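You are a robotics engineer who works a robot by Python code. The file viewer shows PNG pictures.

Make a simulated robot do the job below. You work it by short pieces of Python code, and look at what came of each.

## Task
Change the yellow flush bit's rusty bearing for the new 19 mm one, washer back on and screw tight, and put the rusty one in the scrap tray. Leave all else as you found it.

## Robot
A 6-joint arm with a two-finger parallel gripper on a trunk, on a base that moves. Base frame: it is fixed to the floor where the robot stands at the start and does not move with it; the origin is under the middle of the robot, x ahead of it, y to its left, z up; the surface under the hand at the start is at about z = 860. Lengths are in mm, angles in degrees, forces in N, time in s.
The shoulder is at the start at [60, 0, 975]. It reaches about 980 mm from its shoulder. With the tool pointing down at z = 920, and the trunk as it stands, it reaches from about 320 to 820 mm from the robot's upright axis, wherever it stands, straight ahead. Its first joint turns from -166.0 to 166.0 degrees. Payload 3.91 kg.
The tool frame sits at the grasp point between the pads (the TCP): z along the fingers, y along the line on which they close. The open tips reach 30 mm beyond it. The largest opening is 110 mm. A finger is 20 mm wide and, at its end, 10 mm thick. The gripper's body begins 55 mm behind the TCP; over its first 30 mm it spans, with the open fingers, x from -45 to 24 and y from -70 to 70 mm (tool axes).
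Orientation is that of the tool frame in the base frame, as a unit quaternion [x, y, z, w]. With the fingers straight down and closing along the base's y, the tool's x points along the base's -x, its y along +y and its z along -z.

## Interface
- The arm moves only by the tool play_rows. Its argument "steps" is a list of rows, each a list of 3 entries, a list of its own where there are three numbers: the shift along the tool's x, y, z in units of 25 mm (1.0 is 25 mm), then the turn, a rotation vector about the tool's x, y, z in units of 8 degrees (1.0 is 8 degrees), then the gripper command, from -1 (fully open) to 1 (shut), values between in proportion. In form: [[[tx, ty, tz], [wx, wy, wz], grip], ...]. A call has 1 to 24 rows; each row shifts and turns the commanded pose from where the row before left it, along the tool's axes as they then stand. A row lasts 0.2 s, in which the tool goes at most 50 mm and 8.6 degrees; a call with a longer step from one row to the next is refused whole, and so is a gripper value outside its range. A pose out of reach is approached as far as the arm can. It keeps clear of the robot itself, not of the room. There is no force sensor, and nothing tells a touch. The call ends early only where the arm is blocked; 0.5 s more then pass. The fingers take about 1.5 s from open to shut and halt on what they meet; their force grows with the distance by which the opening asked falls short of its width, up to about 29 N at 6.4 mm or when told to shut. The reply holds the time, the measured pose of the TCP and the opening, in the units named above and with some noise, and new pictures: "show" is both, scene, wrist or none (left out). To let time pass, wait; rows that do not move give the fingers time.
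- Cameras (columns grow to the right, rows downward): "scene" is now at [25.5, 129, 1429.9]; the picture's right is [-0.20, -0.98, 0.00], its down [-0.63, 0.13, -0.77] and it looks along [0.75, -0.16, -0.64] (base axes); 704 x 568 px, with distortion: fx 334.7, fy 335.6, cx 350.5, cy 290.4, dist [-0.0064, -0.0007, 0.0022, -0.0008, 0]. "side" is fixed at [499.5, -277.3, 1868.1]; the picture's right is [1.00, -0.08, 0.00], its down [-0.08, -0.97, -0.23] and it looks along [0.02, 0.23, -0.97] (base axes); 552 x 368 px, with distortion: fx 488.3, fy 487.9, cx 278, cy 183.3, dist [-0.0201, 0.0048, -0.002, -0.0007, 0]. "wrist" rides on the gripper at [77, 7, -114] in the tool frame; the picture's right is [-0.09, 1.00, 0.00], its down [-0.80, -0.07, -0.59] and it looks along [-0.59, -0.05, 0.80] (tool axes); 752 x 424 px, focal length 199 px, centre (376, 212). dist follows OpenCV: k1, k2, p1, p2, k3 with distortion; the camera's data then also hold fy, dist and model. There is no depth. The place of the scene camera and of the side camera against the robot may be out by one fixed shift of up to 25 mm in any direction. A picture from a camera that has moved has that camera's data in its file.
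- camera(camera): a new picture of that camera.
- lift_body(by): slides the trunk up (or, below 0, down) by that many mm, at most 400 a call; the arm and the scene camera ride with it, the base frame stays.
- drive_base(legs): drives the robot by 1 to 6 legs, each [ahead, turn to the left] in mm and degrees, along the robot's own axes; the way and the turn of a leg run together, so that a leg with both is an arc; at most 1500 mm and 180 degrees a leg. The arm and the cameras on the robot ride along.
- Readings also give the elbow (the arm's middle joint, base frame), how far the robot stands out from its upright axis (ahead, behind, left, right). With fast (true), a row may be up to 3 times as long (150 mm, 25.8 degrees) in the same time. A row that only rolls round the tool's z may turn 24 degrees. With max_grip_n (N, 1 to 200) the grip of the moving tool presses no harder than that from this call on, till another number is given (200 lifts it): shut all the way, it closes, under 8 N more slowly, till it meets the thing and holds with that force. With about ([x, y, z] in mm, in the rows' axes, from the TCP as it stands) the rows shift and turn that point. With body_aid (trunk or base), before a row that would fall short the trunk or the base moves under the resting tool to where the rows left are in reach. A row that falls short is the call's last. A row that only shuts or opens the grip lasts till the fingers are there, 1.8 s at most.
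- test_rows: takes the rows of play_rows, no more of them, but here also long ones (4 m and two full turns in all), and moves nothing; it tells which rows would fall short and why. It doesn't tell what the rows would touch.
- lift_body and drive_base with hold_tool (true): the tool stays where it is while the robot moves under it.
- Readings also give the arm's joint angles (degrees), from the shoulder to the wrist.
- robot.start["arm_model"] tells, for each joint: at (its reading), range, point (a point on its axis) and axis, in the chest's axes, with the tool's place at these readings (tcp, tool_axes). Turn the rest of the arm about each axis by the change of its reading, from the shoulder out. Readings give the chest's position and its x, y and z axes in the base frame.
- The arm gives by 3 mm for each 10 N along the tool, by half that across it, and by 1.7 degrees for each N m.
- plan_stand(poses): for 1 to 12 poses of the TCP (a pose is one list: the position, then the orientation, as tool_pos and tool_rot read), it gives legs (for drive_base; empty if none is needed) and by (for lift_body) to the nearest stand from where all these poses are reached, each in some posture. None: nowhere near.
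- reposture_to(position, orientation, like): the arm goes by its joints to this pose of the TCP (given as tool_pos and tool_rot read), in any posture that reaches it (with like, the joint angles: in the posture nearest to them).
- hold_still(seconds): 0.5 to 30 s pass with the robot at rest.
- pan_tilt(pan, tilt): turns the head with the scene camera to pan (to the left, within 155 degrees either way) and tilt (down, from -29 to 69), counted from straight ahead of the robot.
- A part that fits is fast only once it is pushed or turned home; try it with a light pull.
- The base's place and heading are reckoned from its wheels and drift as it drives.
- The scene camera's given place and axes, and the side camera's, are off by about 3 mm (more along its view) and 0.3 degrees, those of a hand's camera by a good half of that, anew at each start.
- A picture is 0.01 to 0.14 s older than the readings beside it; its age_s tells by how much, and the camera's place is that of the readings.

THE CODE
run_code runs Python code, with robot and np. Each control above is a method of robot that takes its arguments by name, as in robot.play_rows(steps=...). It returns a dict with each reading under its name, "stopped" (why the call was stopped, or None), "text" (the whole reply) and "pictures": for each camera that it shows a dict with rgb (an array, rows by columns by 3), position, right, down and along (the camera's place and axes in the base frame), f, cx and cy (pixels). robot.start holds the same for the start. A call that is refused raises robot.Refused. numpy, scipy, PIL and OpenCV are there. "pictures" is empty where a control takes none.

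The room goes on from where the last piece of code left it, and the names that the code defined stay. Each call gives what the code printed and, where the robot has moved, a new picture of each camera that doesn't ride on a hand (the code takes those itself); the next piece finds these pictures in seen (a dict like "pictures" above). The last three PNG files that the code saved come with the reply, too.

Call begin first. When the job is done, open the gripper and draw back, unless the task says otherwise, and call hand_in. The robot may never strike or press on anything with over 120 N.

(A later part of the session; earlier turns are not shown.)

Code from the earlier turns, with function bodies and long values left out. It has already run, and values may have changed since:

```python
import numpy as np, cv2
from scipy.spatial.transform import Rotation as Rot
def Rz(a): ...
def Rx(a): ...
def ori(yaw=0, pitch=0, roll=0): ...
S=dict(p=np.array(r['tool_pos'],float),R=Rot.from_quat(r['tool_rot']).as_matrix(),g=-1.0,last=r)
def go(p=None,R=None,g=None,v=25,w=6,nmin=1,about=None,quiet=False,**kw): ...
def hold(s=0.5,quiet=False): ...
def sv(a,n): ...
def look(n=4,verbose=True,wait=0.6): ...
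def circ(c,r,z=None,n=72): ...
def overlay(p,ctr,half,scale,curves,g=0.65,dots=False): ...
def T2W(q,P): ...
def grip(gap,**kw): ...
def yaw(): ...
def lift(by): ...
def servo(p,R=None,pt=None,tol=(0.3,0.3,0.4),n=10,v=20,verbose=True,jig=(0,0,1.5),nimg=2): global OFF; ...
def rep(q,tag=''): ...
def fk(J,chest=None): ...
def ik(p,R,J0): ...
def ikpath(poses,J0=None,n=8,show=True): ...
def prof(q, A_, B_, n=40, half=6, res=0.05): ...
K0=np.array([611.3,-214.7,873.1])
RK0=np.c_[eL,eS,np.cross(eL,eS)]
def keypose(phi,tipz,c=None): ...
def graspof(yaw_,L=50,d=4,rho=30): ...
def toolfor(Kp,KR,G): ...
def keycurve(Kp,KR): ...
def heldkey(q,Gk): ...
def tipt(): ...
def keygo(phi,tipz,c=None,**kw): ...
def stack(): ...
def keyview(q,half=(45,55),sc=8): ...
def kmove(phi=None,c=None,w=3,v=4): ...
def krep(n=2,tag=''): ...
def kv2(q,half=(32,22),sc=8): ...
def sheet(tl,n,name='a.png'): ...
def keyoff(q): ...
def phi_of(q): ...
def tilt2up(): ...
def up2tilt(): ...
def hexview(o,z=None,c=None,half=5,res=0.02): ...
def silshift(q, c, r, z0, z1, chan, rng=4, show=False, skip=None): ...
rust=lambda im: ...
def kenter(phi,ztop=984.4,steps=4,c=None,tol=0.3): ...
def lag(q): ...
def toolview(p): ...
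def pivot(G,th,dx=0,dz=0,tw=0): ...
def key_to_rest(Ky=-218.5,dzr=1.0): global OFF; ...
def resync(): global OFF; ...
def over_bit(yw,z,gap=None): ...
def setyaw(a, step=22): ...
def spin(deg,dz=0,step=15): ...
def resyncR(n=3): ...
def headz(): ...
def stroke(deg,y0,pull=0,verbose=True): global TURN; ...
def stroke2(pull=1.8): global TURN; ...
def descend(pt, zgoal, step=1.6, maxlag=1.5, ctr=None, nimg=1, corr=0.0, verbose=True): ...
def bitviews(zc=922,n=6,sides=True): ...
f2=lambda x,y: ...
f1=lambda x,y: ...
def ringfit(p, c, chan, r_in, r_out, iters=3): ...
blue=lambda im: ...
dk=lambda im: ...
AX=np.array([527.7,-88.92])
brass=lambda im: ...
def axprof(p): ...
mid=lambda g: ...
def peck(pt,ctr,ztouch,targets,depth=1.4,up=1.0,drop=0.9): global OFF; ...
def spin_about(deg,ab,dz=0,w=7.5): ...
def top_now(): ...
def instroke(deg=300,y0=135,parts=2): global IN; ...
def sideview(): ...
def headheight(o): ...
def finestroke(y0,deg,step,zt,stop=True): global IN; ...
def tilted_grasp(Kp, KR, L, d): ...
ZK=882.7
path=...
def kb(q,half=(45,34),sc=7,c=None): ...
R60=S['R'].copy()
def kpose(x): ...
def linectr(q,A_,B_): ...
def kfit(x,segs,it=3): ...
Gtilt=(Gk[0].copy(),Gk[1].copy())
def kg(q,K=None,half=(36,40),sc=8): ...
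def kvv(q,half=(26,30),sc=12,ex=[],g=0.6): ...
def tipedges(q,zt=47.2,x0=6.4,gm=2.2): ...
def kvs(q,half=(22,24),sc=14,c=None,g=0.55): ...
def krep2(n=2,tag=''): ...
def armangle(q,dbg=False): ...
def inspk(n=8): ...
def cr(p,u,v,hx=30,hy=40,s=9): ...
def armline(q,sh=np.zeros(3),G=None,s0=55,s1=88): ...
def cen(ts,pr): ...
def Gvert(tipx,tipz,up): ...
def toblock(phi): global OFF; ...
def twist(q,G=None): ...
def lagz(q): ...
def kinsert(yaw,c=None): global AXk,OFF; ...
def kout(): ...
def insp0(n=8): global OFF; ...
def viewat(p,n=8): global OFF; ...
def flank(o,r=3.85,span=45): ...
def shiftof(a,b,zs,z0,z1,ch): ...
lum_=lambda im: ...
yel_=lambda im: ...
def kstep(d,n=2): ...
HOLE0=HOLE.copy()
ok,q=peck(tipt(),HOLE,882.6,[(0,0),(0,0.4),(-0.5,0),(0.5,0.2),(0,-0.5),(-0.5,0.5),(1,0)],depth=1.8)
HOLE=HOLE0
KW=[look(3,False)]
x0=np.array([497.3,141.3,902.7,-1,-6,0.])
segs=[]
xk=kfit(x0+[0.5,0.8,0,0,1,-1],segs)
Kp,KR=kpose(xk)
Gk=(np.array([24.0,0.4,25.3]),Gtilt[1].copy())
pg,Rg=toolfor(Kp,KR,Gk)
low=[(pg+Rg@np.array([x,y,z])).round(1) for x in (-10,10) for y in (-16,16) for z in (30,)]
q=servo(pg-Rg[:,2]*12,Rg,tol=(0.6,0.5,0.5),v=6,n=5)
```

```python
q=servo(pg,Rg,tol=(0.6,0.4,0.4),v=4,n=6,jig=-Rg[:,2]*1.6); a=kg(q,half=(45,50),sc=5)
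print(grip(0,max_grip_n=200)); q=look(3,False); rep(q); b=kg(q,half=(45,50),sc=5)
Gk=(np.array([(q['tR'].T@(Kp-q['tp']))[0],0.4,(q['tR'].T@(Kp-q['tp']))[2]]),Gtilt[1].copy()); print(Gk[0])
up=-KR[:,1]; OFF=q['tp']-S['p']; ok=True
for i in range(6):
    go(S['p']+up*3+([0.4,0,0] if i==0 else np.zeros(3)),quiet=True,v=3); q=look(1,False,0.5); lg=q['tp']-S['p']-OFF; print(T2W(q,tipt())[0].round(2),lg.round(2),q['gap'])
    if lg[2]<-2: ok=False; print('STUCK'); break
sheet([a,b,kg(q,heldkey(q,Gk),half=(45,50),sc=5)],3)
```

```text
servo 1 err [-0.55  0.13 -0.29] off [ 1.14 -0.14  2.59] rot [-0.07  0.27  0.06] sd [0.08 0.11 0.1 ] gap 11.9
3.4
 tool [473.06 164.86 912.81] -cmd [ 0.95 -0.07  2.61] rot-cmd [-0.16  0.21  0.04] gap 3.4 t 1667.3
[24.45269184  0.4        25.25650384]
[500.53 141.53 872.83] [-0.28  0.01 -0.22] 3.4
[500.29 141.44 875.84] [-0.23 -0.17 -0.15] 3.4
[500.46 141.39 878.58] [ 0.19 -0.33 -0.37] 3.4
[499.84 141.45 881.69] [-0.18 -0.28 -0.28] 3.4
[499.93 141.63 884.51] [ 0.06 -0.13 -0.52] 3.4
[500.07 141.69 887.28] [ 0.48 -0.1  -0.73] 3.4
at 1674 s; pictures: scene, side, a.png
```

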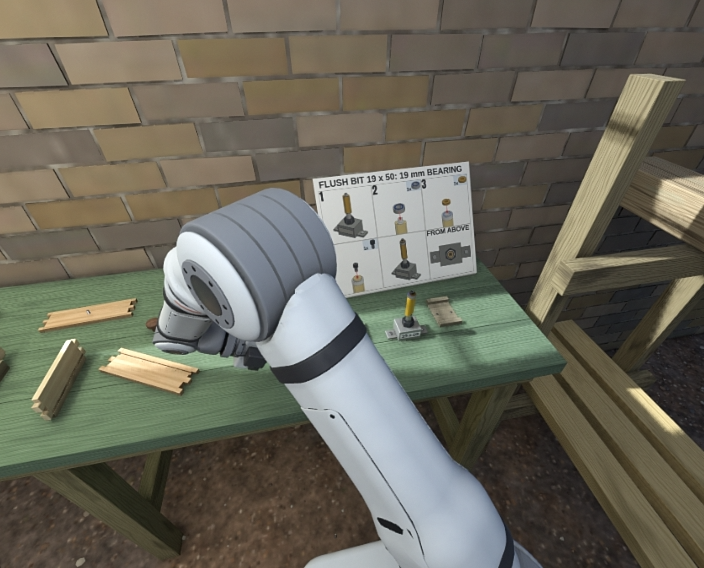

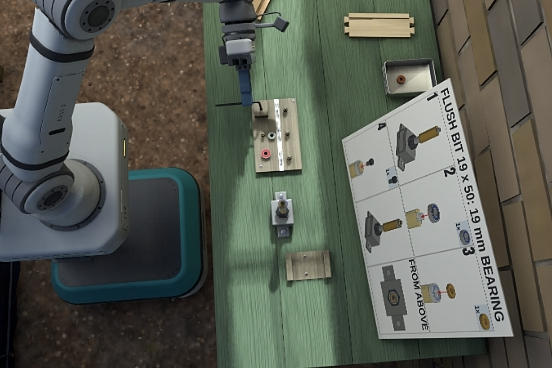

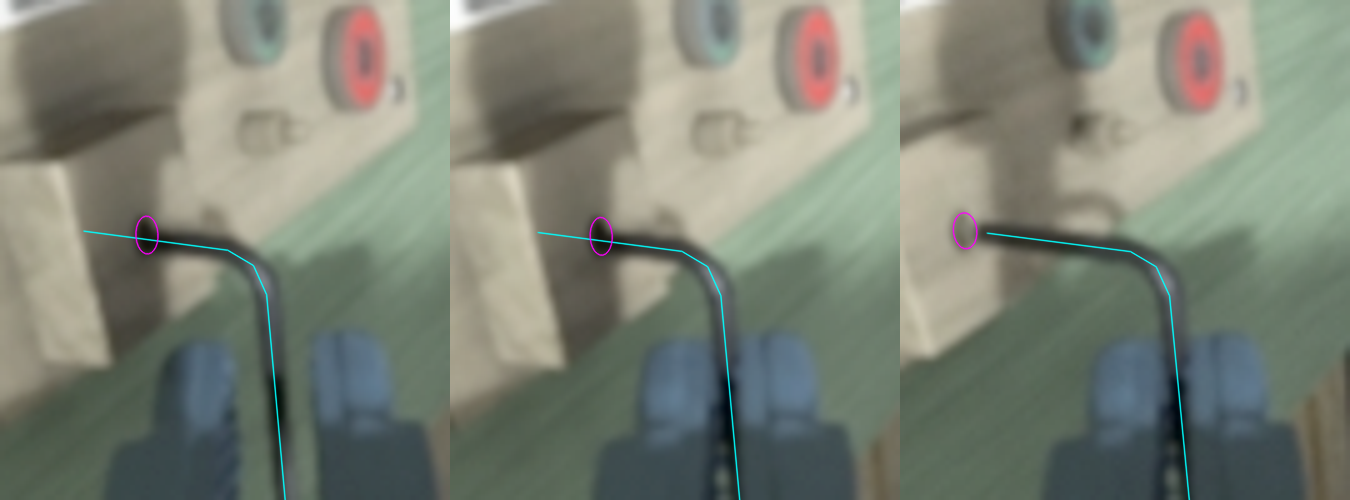

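```python
for w_ in path: print(np.round(w_[0],0),np.round(Rot.from_matrix(w_[1]).as_rotvec()*57.3))
p,R=toolfor(np.array([K0[0],-217.0,K0[2]]),RK0,Gk); print(p.round(1))
back=[(S['p']+[0,0,70],S['R']),([480,120,1050],Rz(-30)@Rx(-15)@ori(180)),([480,80,1080],ori(90)),([490,-20,1090],ori(0)),([500,-160,1090],ori(-90)),([520,-200,1090],ori(-179.9)),(p+[0,0,120],R),(p,R)]
J=ikpath(back)
for p_,R_ in back[:-1]: go(p_,R_,quiet=True,w=7)
OFF=np.array([0,0.5,2.0]); go(p+[0,0,22]-OFF,quiet=True,v=18); q=look(3,False); OFF=q['tp']-S['p']; rep(q)
def kr(q,half=(70,60),sc=6): return overlay(q,K0+[-30,5,0],half,sc,[keycurve(*heldkey(q,Gk))[0],keycurve(K0,RK0)[0]],g=0.7)
sv(kr(q),'a.png')
```

```text
[ 588. -230. 1041.] [-150.    0.   -0.]
[ 520 -200 1090] [180.   0.   0.]
[ 500 -120 1090] [127. 127.   0.]
[ 490  -20 1090] [  0. 180.   0.]
[ 480   80 1070] [ 127. -127.   -0.]
[ 480  120 1050] [160. -43.  -6.]
[ 468.  172. 1005.] [120.   0.   0.]
[468. 172. 920.] [120.   0.   0.]
[ 586.7 -229.1  894.9]
[471. 165. 998.] J [ -40.   29.    0.  102.  -43.   96. -121.] min|J6| 90 maxstep 1  wrist [ 466.  345. 1097.] elbow [ 233.  147. 1310.]
[ 480.  120. 1050.] J [ -20.   12.    0.  101.  -10.   78. -127.] min|J6| 78 maxstep 5  wrist [ 507.  166. 1248.] elbow [ 174.   42. 1361.]
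[ 480.   80. 1080.] J [-11.   4.   0. 106.  -0.  70. -79.] min|J6| 70 maxstep 6  wrist [ 480.   80. 1285.] elbow [ 125.   12. 1374.]
[ 490.  -20. 1090.] J [  3.   4.   0. 104.  -0.  72.  -3.] min|J6| 70 maxstep 10  wrist [ 490.  -20. 1295.] elbow [ 127.   -3. 1374.]
[ 500. -160. 1090.] J [20.  9.  0. 98. -0. 73. 70.] min|J6| 72 maxstep 9  wrist [ 500. -160. 1295.] elbow [ 157.  -35. 1366.]
[ 520. -200. 1090.] J [ 24.  14.   0.  91.  -0.  75. 156.] min|J6| 73 maxstep 11  wrist [ 520. -200. 1295.] elbow [ 184.  -53. 1357.]
[ 587. -229. 1015.] J [ 32.  35.   0.  75.  25.  87. 143.] min|J6| 76 maxstep 4  wrist [ 586. -332. 1192.] elbow [ 281. -139. 1284.]
[ 587. -229.  895.] J [ 32.  42.   0.  83.  26.  74. 136.] min|J6| 74 maxstep 2  wrist [ 586. -332. 1072.] elbow [ 310. -157. 1251.]
 tool [ 588.87 -230.01  918.26] -cmd [ 2.15 -0.38  3.36] rot-cmd [-0.07 -0.16  0.12] gap 3.4 t 1691.8
at 1692 s; pictures: scene, side, a.png
```

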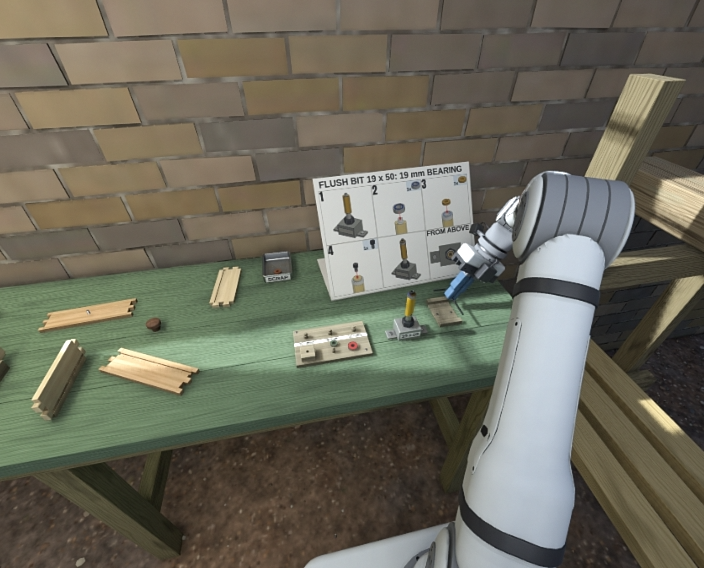

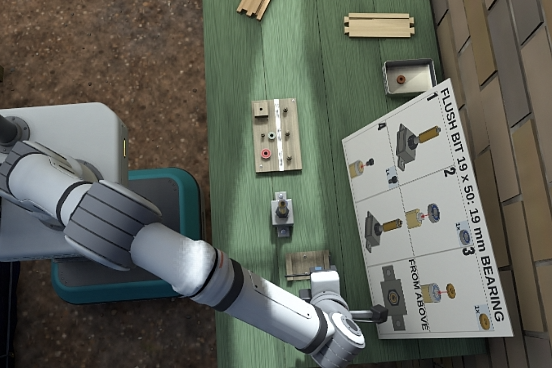

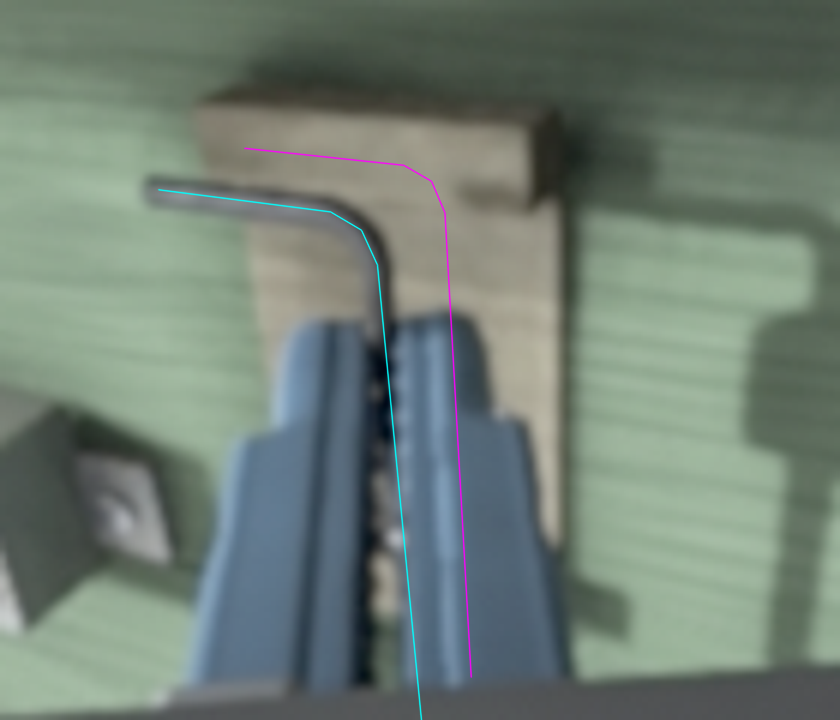

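```python
p,R=toolfor(np.array([K0[0],-216.3,K0[2]]),RK0,Gk)
go(p+[0,0,7]-OFF,quiet=True,v=6); q=servo(p+[0,0,4],R,tol=(0.7,0.6,0.5),v=4,n=4); OFF=q['tp']-S['p']
out=descend(Gk[0],K0[2]+0.3,step=1.3,maxlag=0.8,nimg=2); q=out[-1]; print(heldkey(q,Gk)[0].round(2)); sv(kr(q),'a.png')
```

```text
servo 3 err [-0.36  0.98  0.08] off [ 1.29 -1.3   4.  ] rot [ 0.01 -0.09  0.09] sd [0.09 0.28 0.12] gap 3.4
  pt [ 610.91 -216.69  875.79] lag [-0.02 -1.37  0.11] gap 3.4 rot [ 0.01 -0.14  0.08]
  pt [ 611.07 -216.25  874.45] lag [ 0.14 -0.92  0.08] gap 3.4 rot [-0.02 -0.15  0.11]
  pt [ 611.24 -216.22  873.01] lag [ 0.3  -0.89 -0.17] gap 3.4 rot [-0.01 -0.06  0.11]
[ 611.24 -216.22  873.01]
at 1700 s; pictures: scene, side, a.png
```

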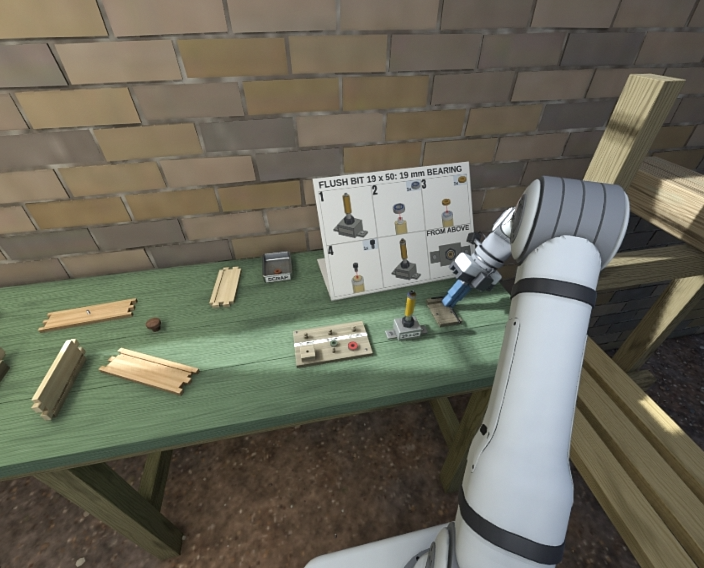

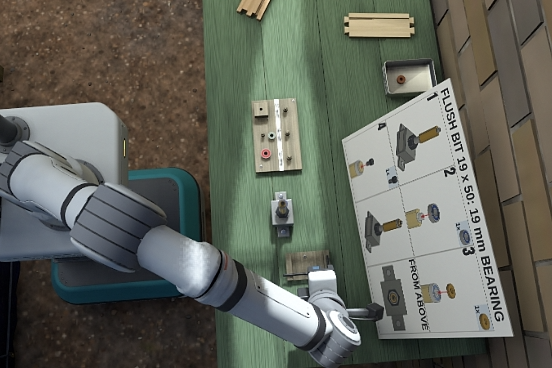

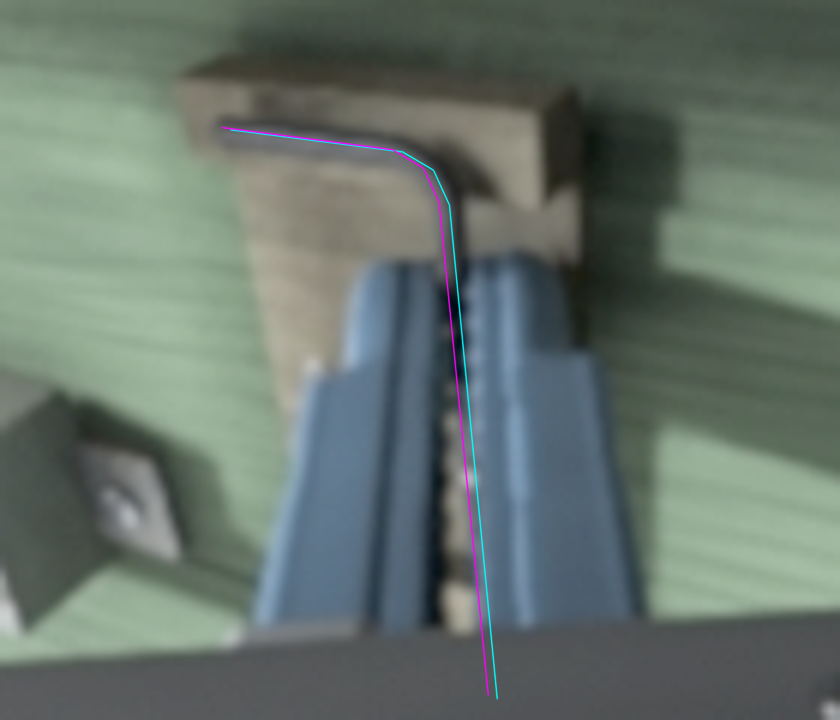

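```python
print(grip(8)); q=look(2,False); rep(q); a=kr(q,sc=4)
go(S['p']-S['R'][:,2]*10,quiet=True,v=4); go(S['p']-S['R'][:,2]*30,quiet=True,v=12); q=look(3,False); b=overlay(q,K0+[-30,5,0],(70,60),4,[keycurve(K0,RK0)[0]],g=0.7)
go(S['p']+[0,0,110],quiet=True)
sheet([a,b],2)
```

```text
8.5
 tool [ 586.38 -228.12  895.52] -cmd [ 0.8  -1.26  4.51] rot-cmd [-0.   -0.04  0.1 ] gap 8.5 t 1701.7
at 1706 s; pictures: scene, side, a.png
```

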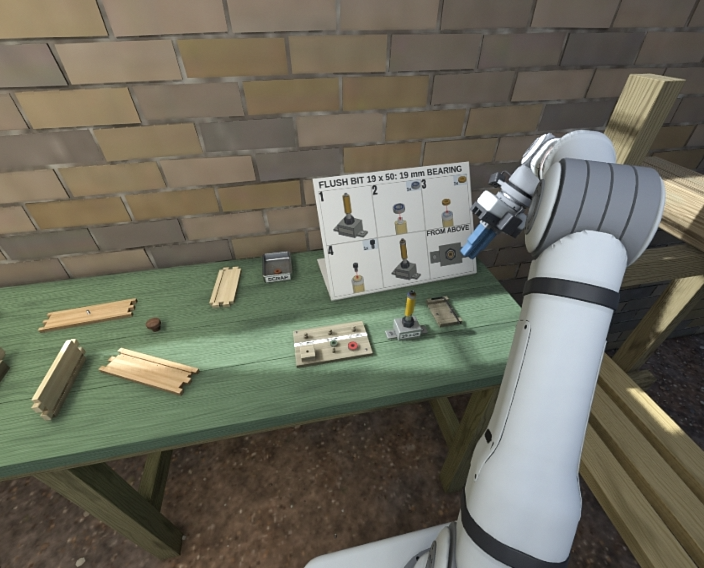

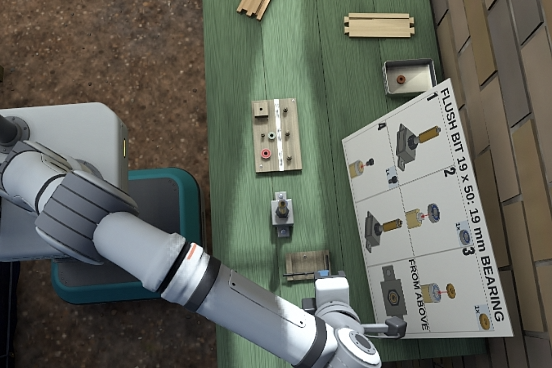

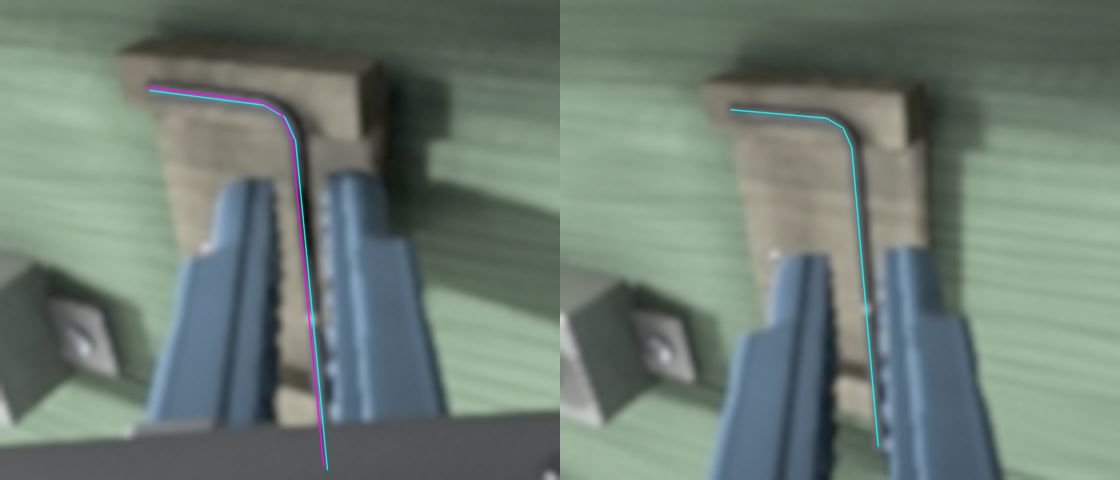

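```python
for p_,R_ in ([520,-200,1090],ori(-179.9)),([500,-160,1090],ori(-90)),([560,-110,1080],ori(0)): go(p_,R_,quiet=True,w=7)
S['yaw']=0; OFF=np.zeros(3)
go([592,-45,1050],quiet=True); go([592,-45,927],quiet=True,v=20); f1=look(6,False); go([597,-92,923],quiet=True,v=15); f2=look(6,False); go([597,-92,1080],quiet=True)
go([560,60,1080],quiet=True); f3=look(2,False)
go([440,0,1130],quiet=True); print(grip(110))
go([420,-60,1170],quiet=True); hold(2,True)
sc=robot.camera(camera='scene')['pictures']['scene']; sd=robot.camera(camera='side')['pictures']['side']
sheet([overlay(f1,np.r_[AX,976],(55,55),5,[],g=0.8),overlay(f2,np.r_[AX,980],(55,55),5,[],g=0.8),cv2.resize(hexview(f2),(550,550))],3,'a.png')
sv(cv2.resize(f3['rgb'],None,fx=1.6,fy=1.6,interpolation=cv2.INTER_CUBIC),'b.png')
s0=robot.start['pictures']; print(list(s0))
up_=lambda a,s: cv2.resize(a,None,fx=s,fy=s,interpolation=cv2.INTER_CUBIC)
top=np.hstack([up_(s0['side']['rgb'][:,190:530],2),up_(sd['rgb'][:,190:530],2)])
bot=np.vstack([up_(s0['scene']['rgb'][150:430,0:544],2.5),up_(sc['rgb'][150:430,0:544],2.5)])
sv(np.vstack([top,bot]),'c.png'); print(S['last']['text'])
```

```text
109.7
['scene', 'wrist', 'side']
t: 1729.0
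tool_pos: [419.6, -58.1, 1173.3]
tool_rot: [-0.001, 1.0, -0.001, 0.0]
finger_gap: 109.7
joint angles: [9.3, -6.5, 0.0, 102.4, 0.0, 84.0, -9.4]
elbow: [52.7, 0.2, 1382.6]
trunk travel left (down, up): [-400.0, 209.0]
robot x, y, heading: [0.6, 0.2, 0.0]
stands out: [465.0, 260.0, 263.0, 263.0]
chest position: [0.8, 0.1, 977.7]
chest axes: [[1.0, 0.0, 0.0], [0.0, 1.0, 0.0], [0.0, 0.0, 1.0]]
head pan, tilt: [-11.7, 40.1]
at 1729 s; pictures: scene, side, a.png, b.png
```

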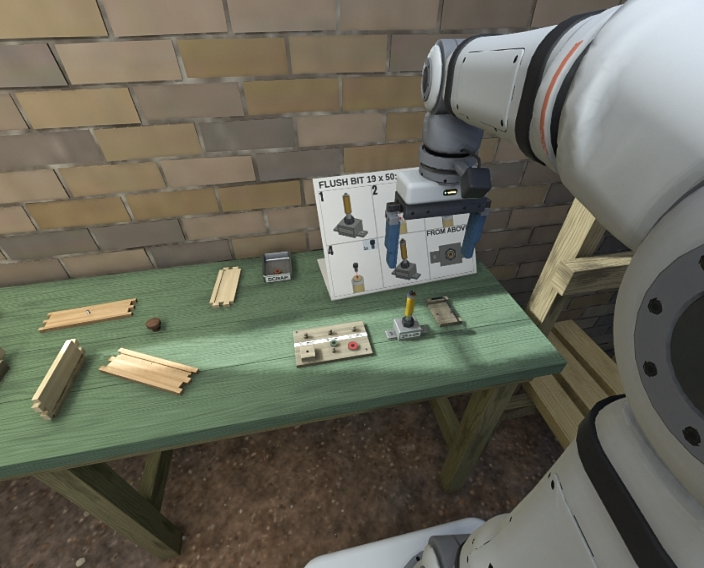

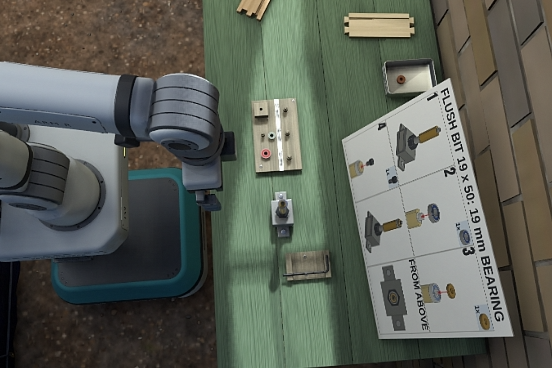

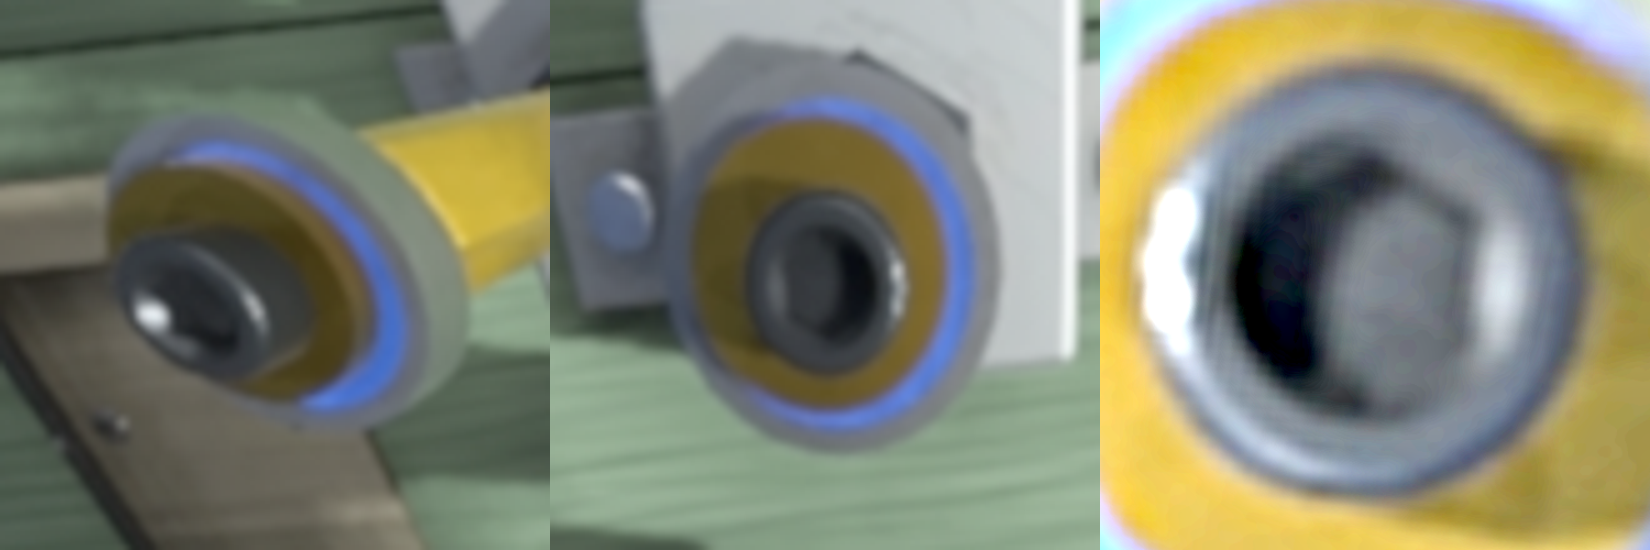

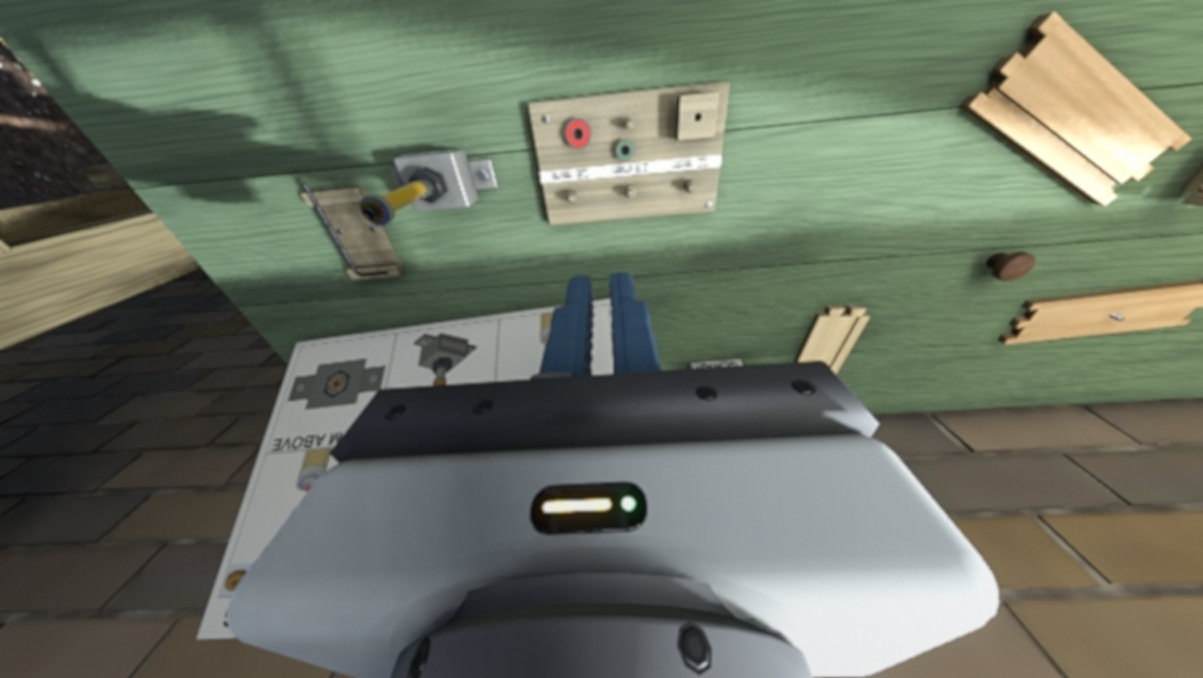

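```python
sv(top,'a.png'); sv(np.vstack([up_(s0['scene']['rgb'][150:430,0:544],2),up_(sc['rgb'][150:430,0:544],2)]),'b.png')
```

```text
at 1729 s; pictures: a.png, b.png
```

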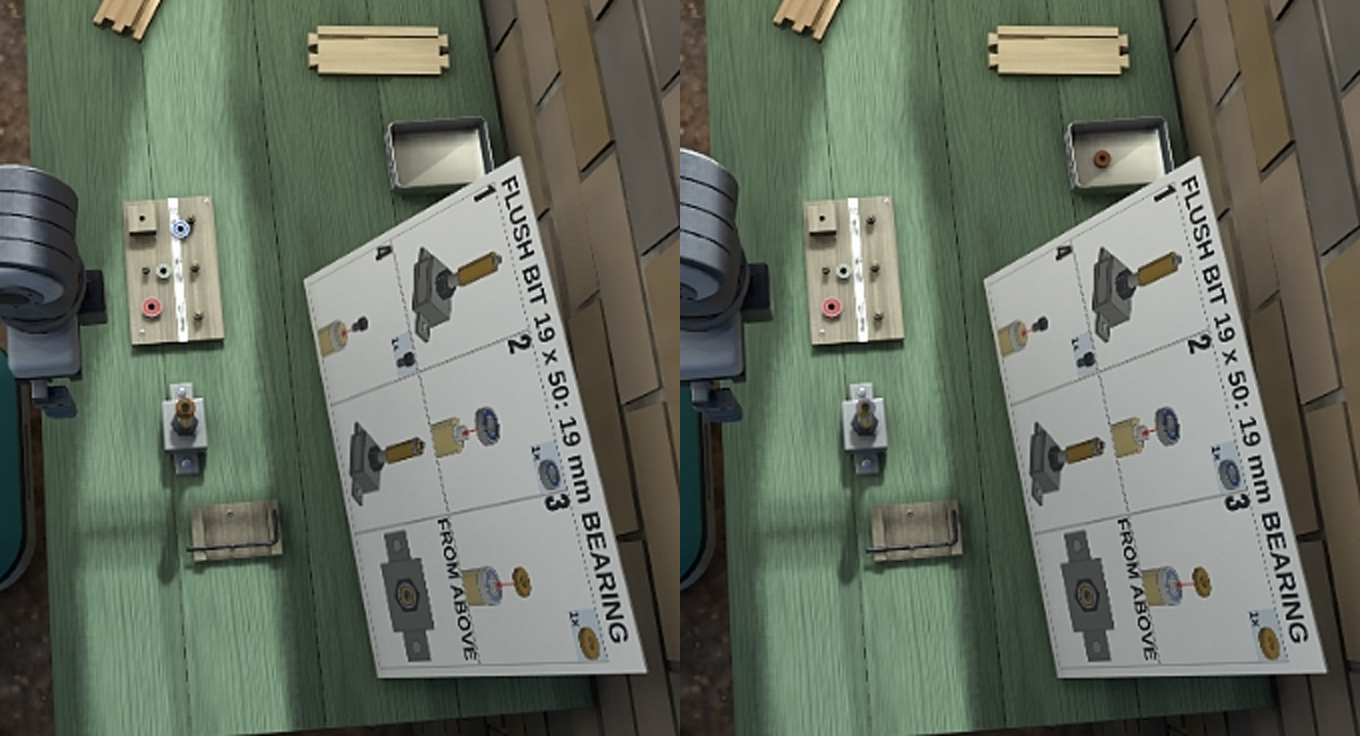

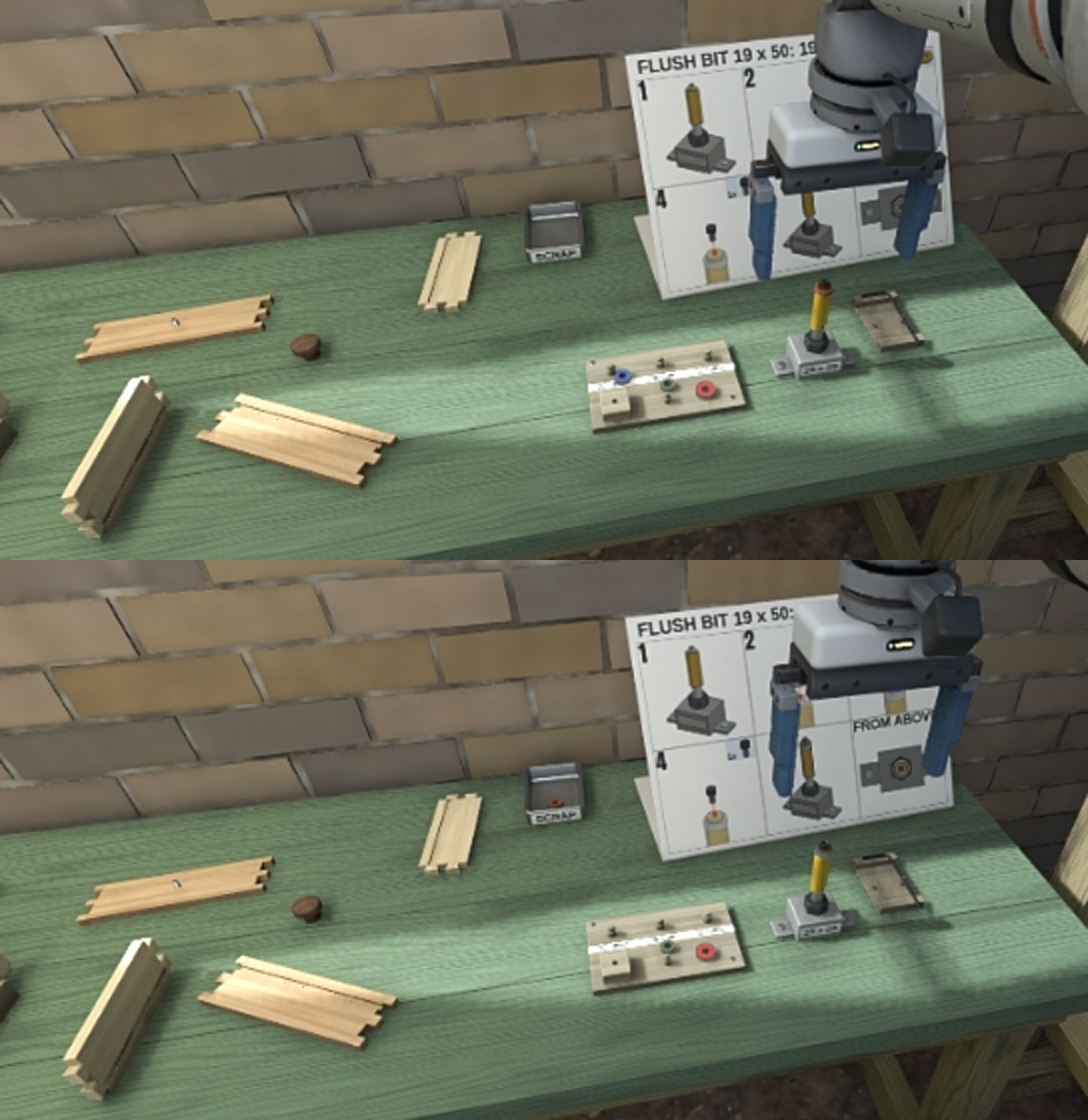

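Request:
hand_in()

```text
Handed in.
```

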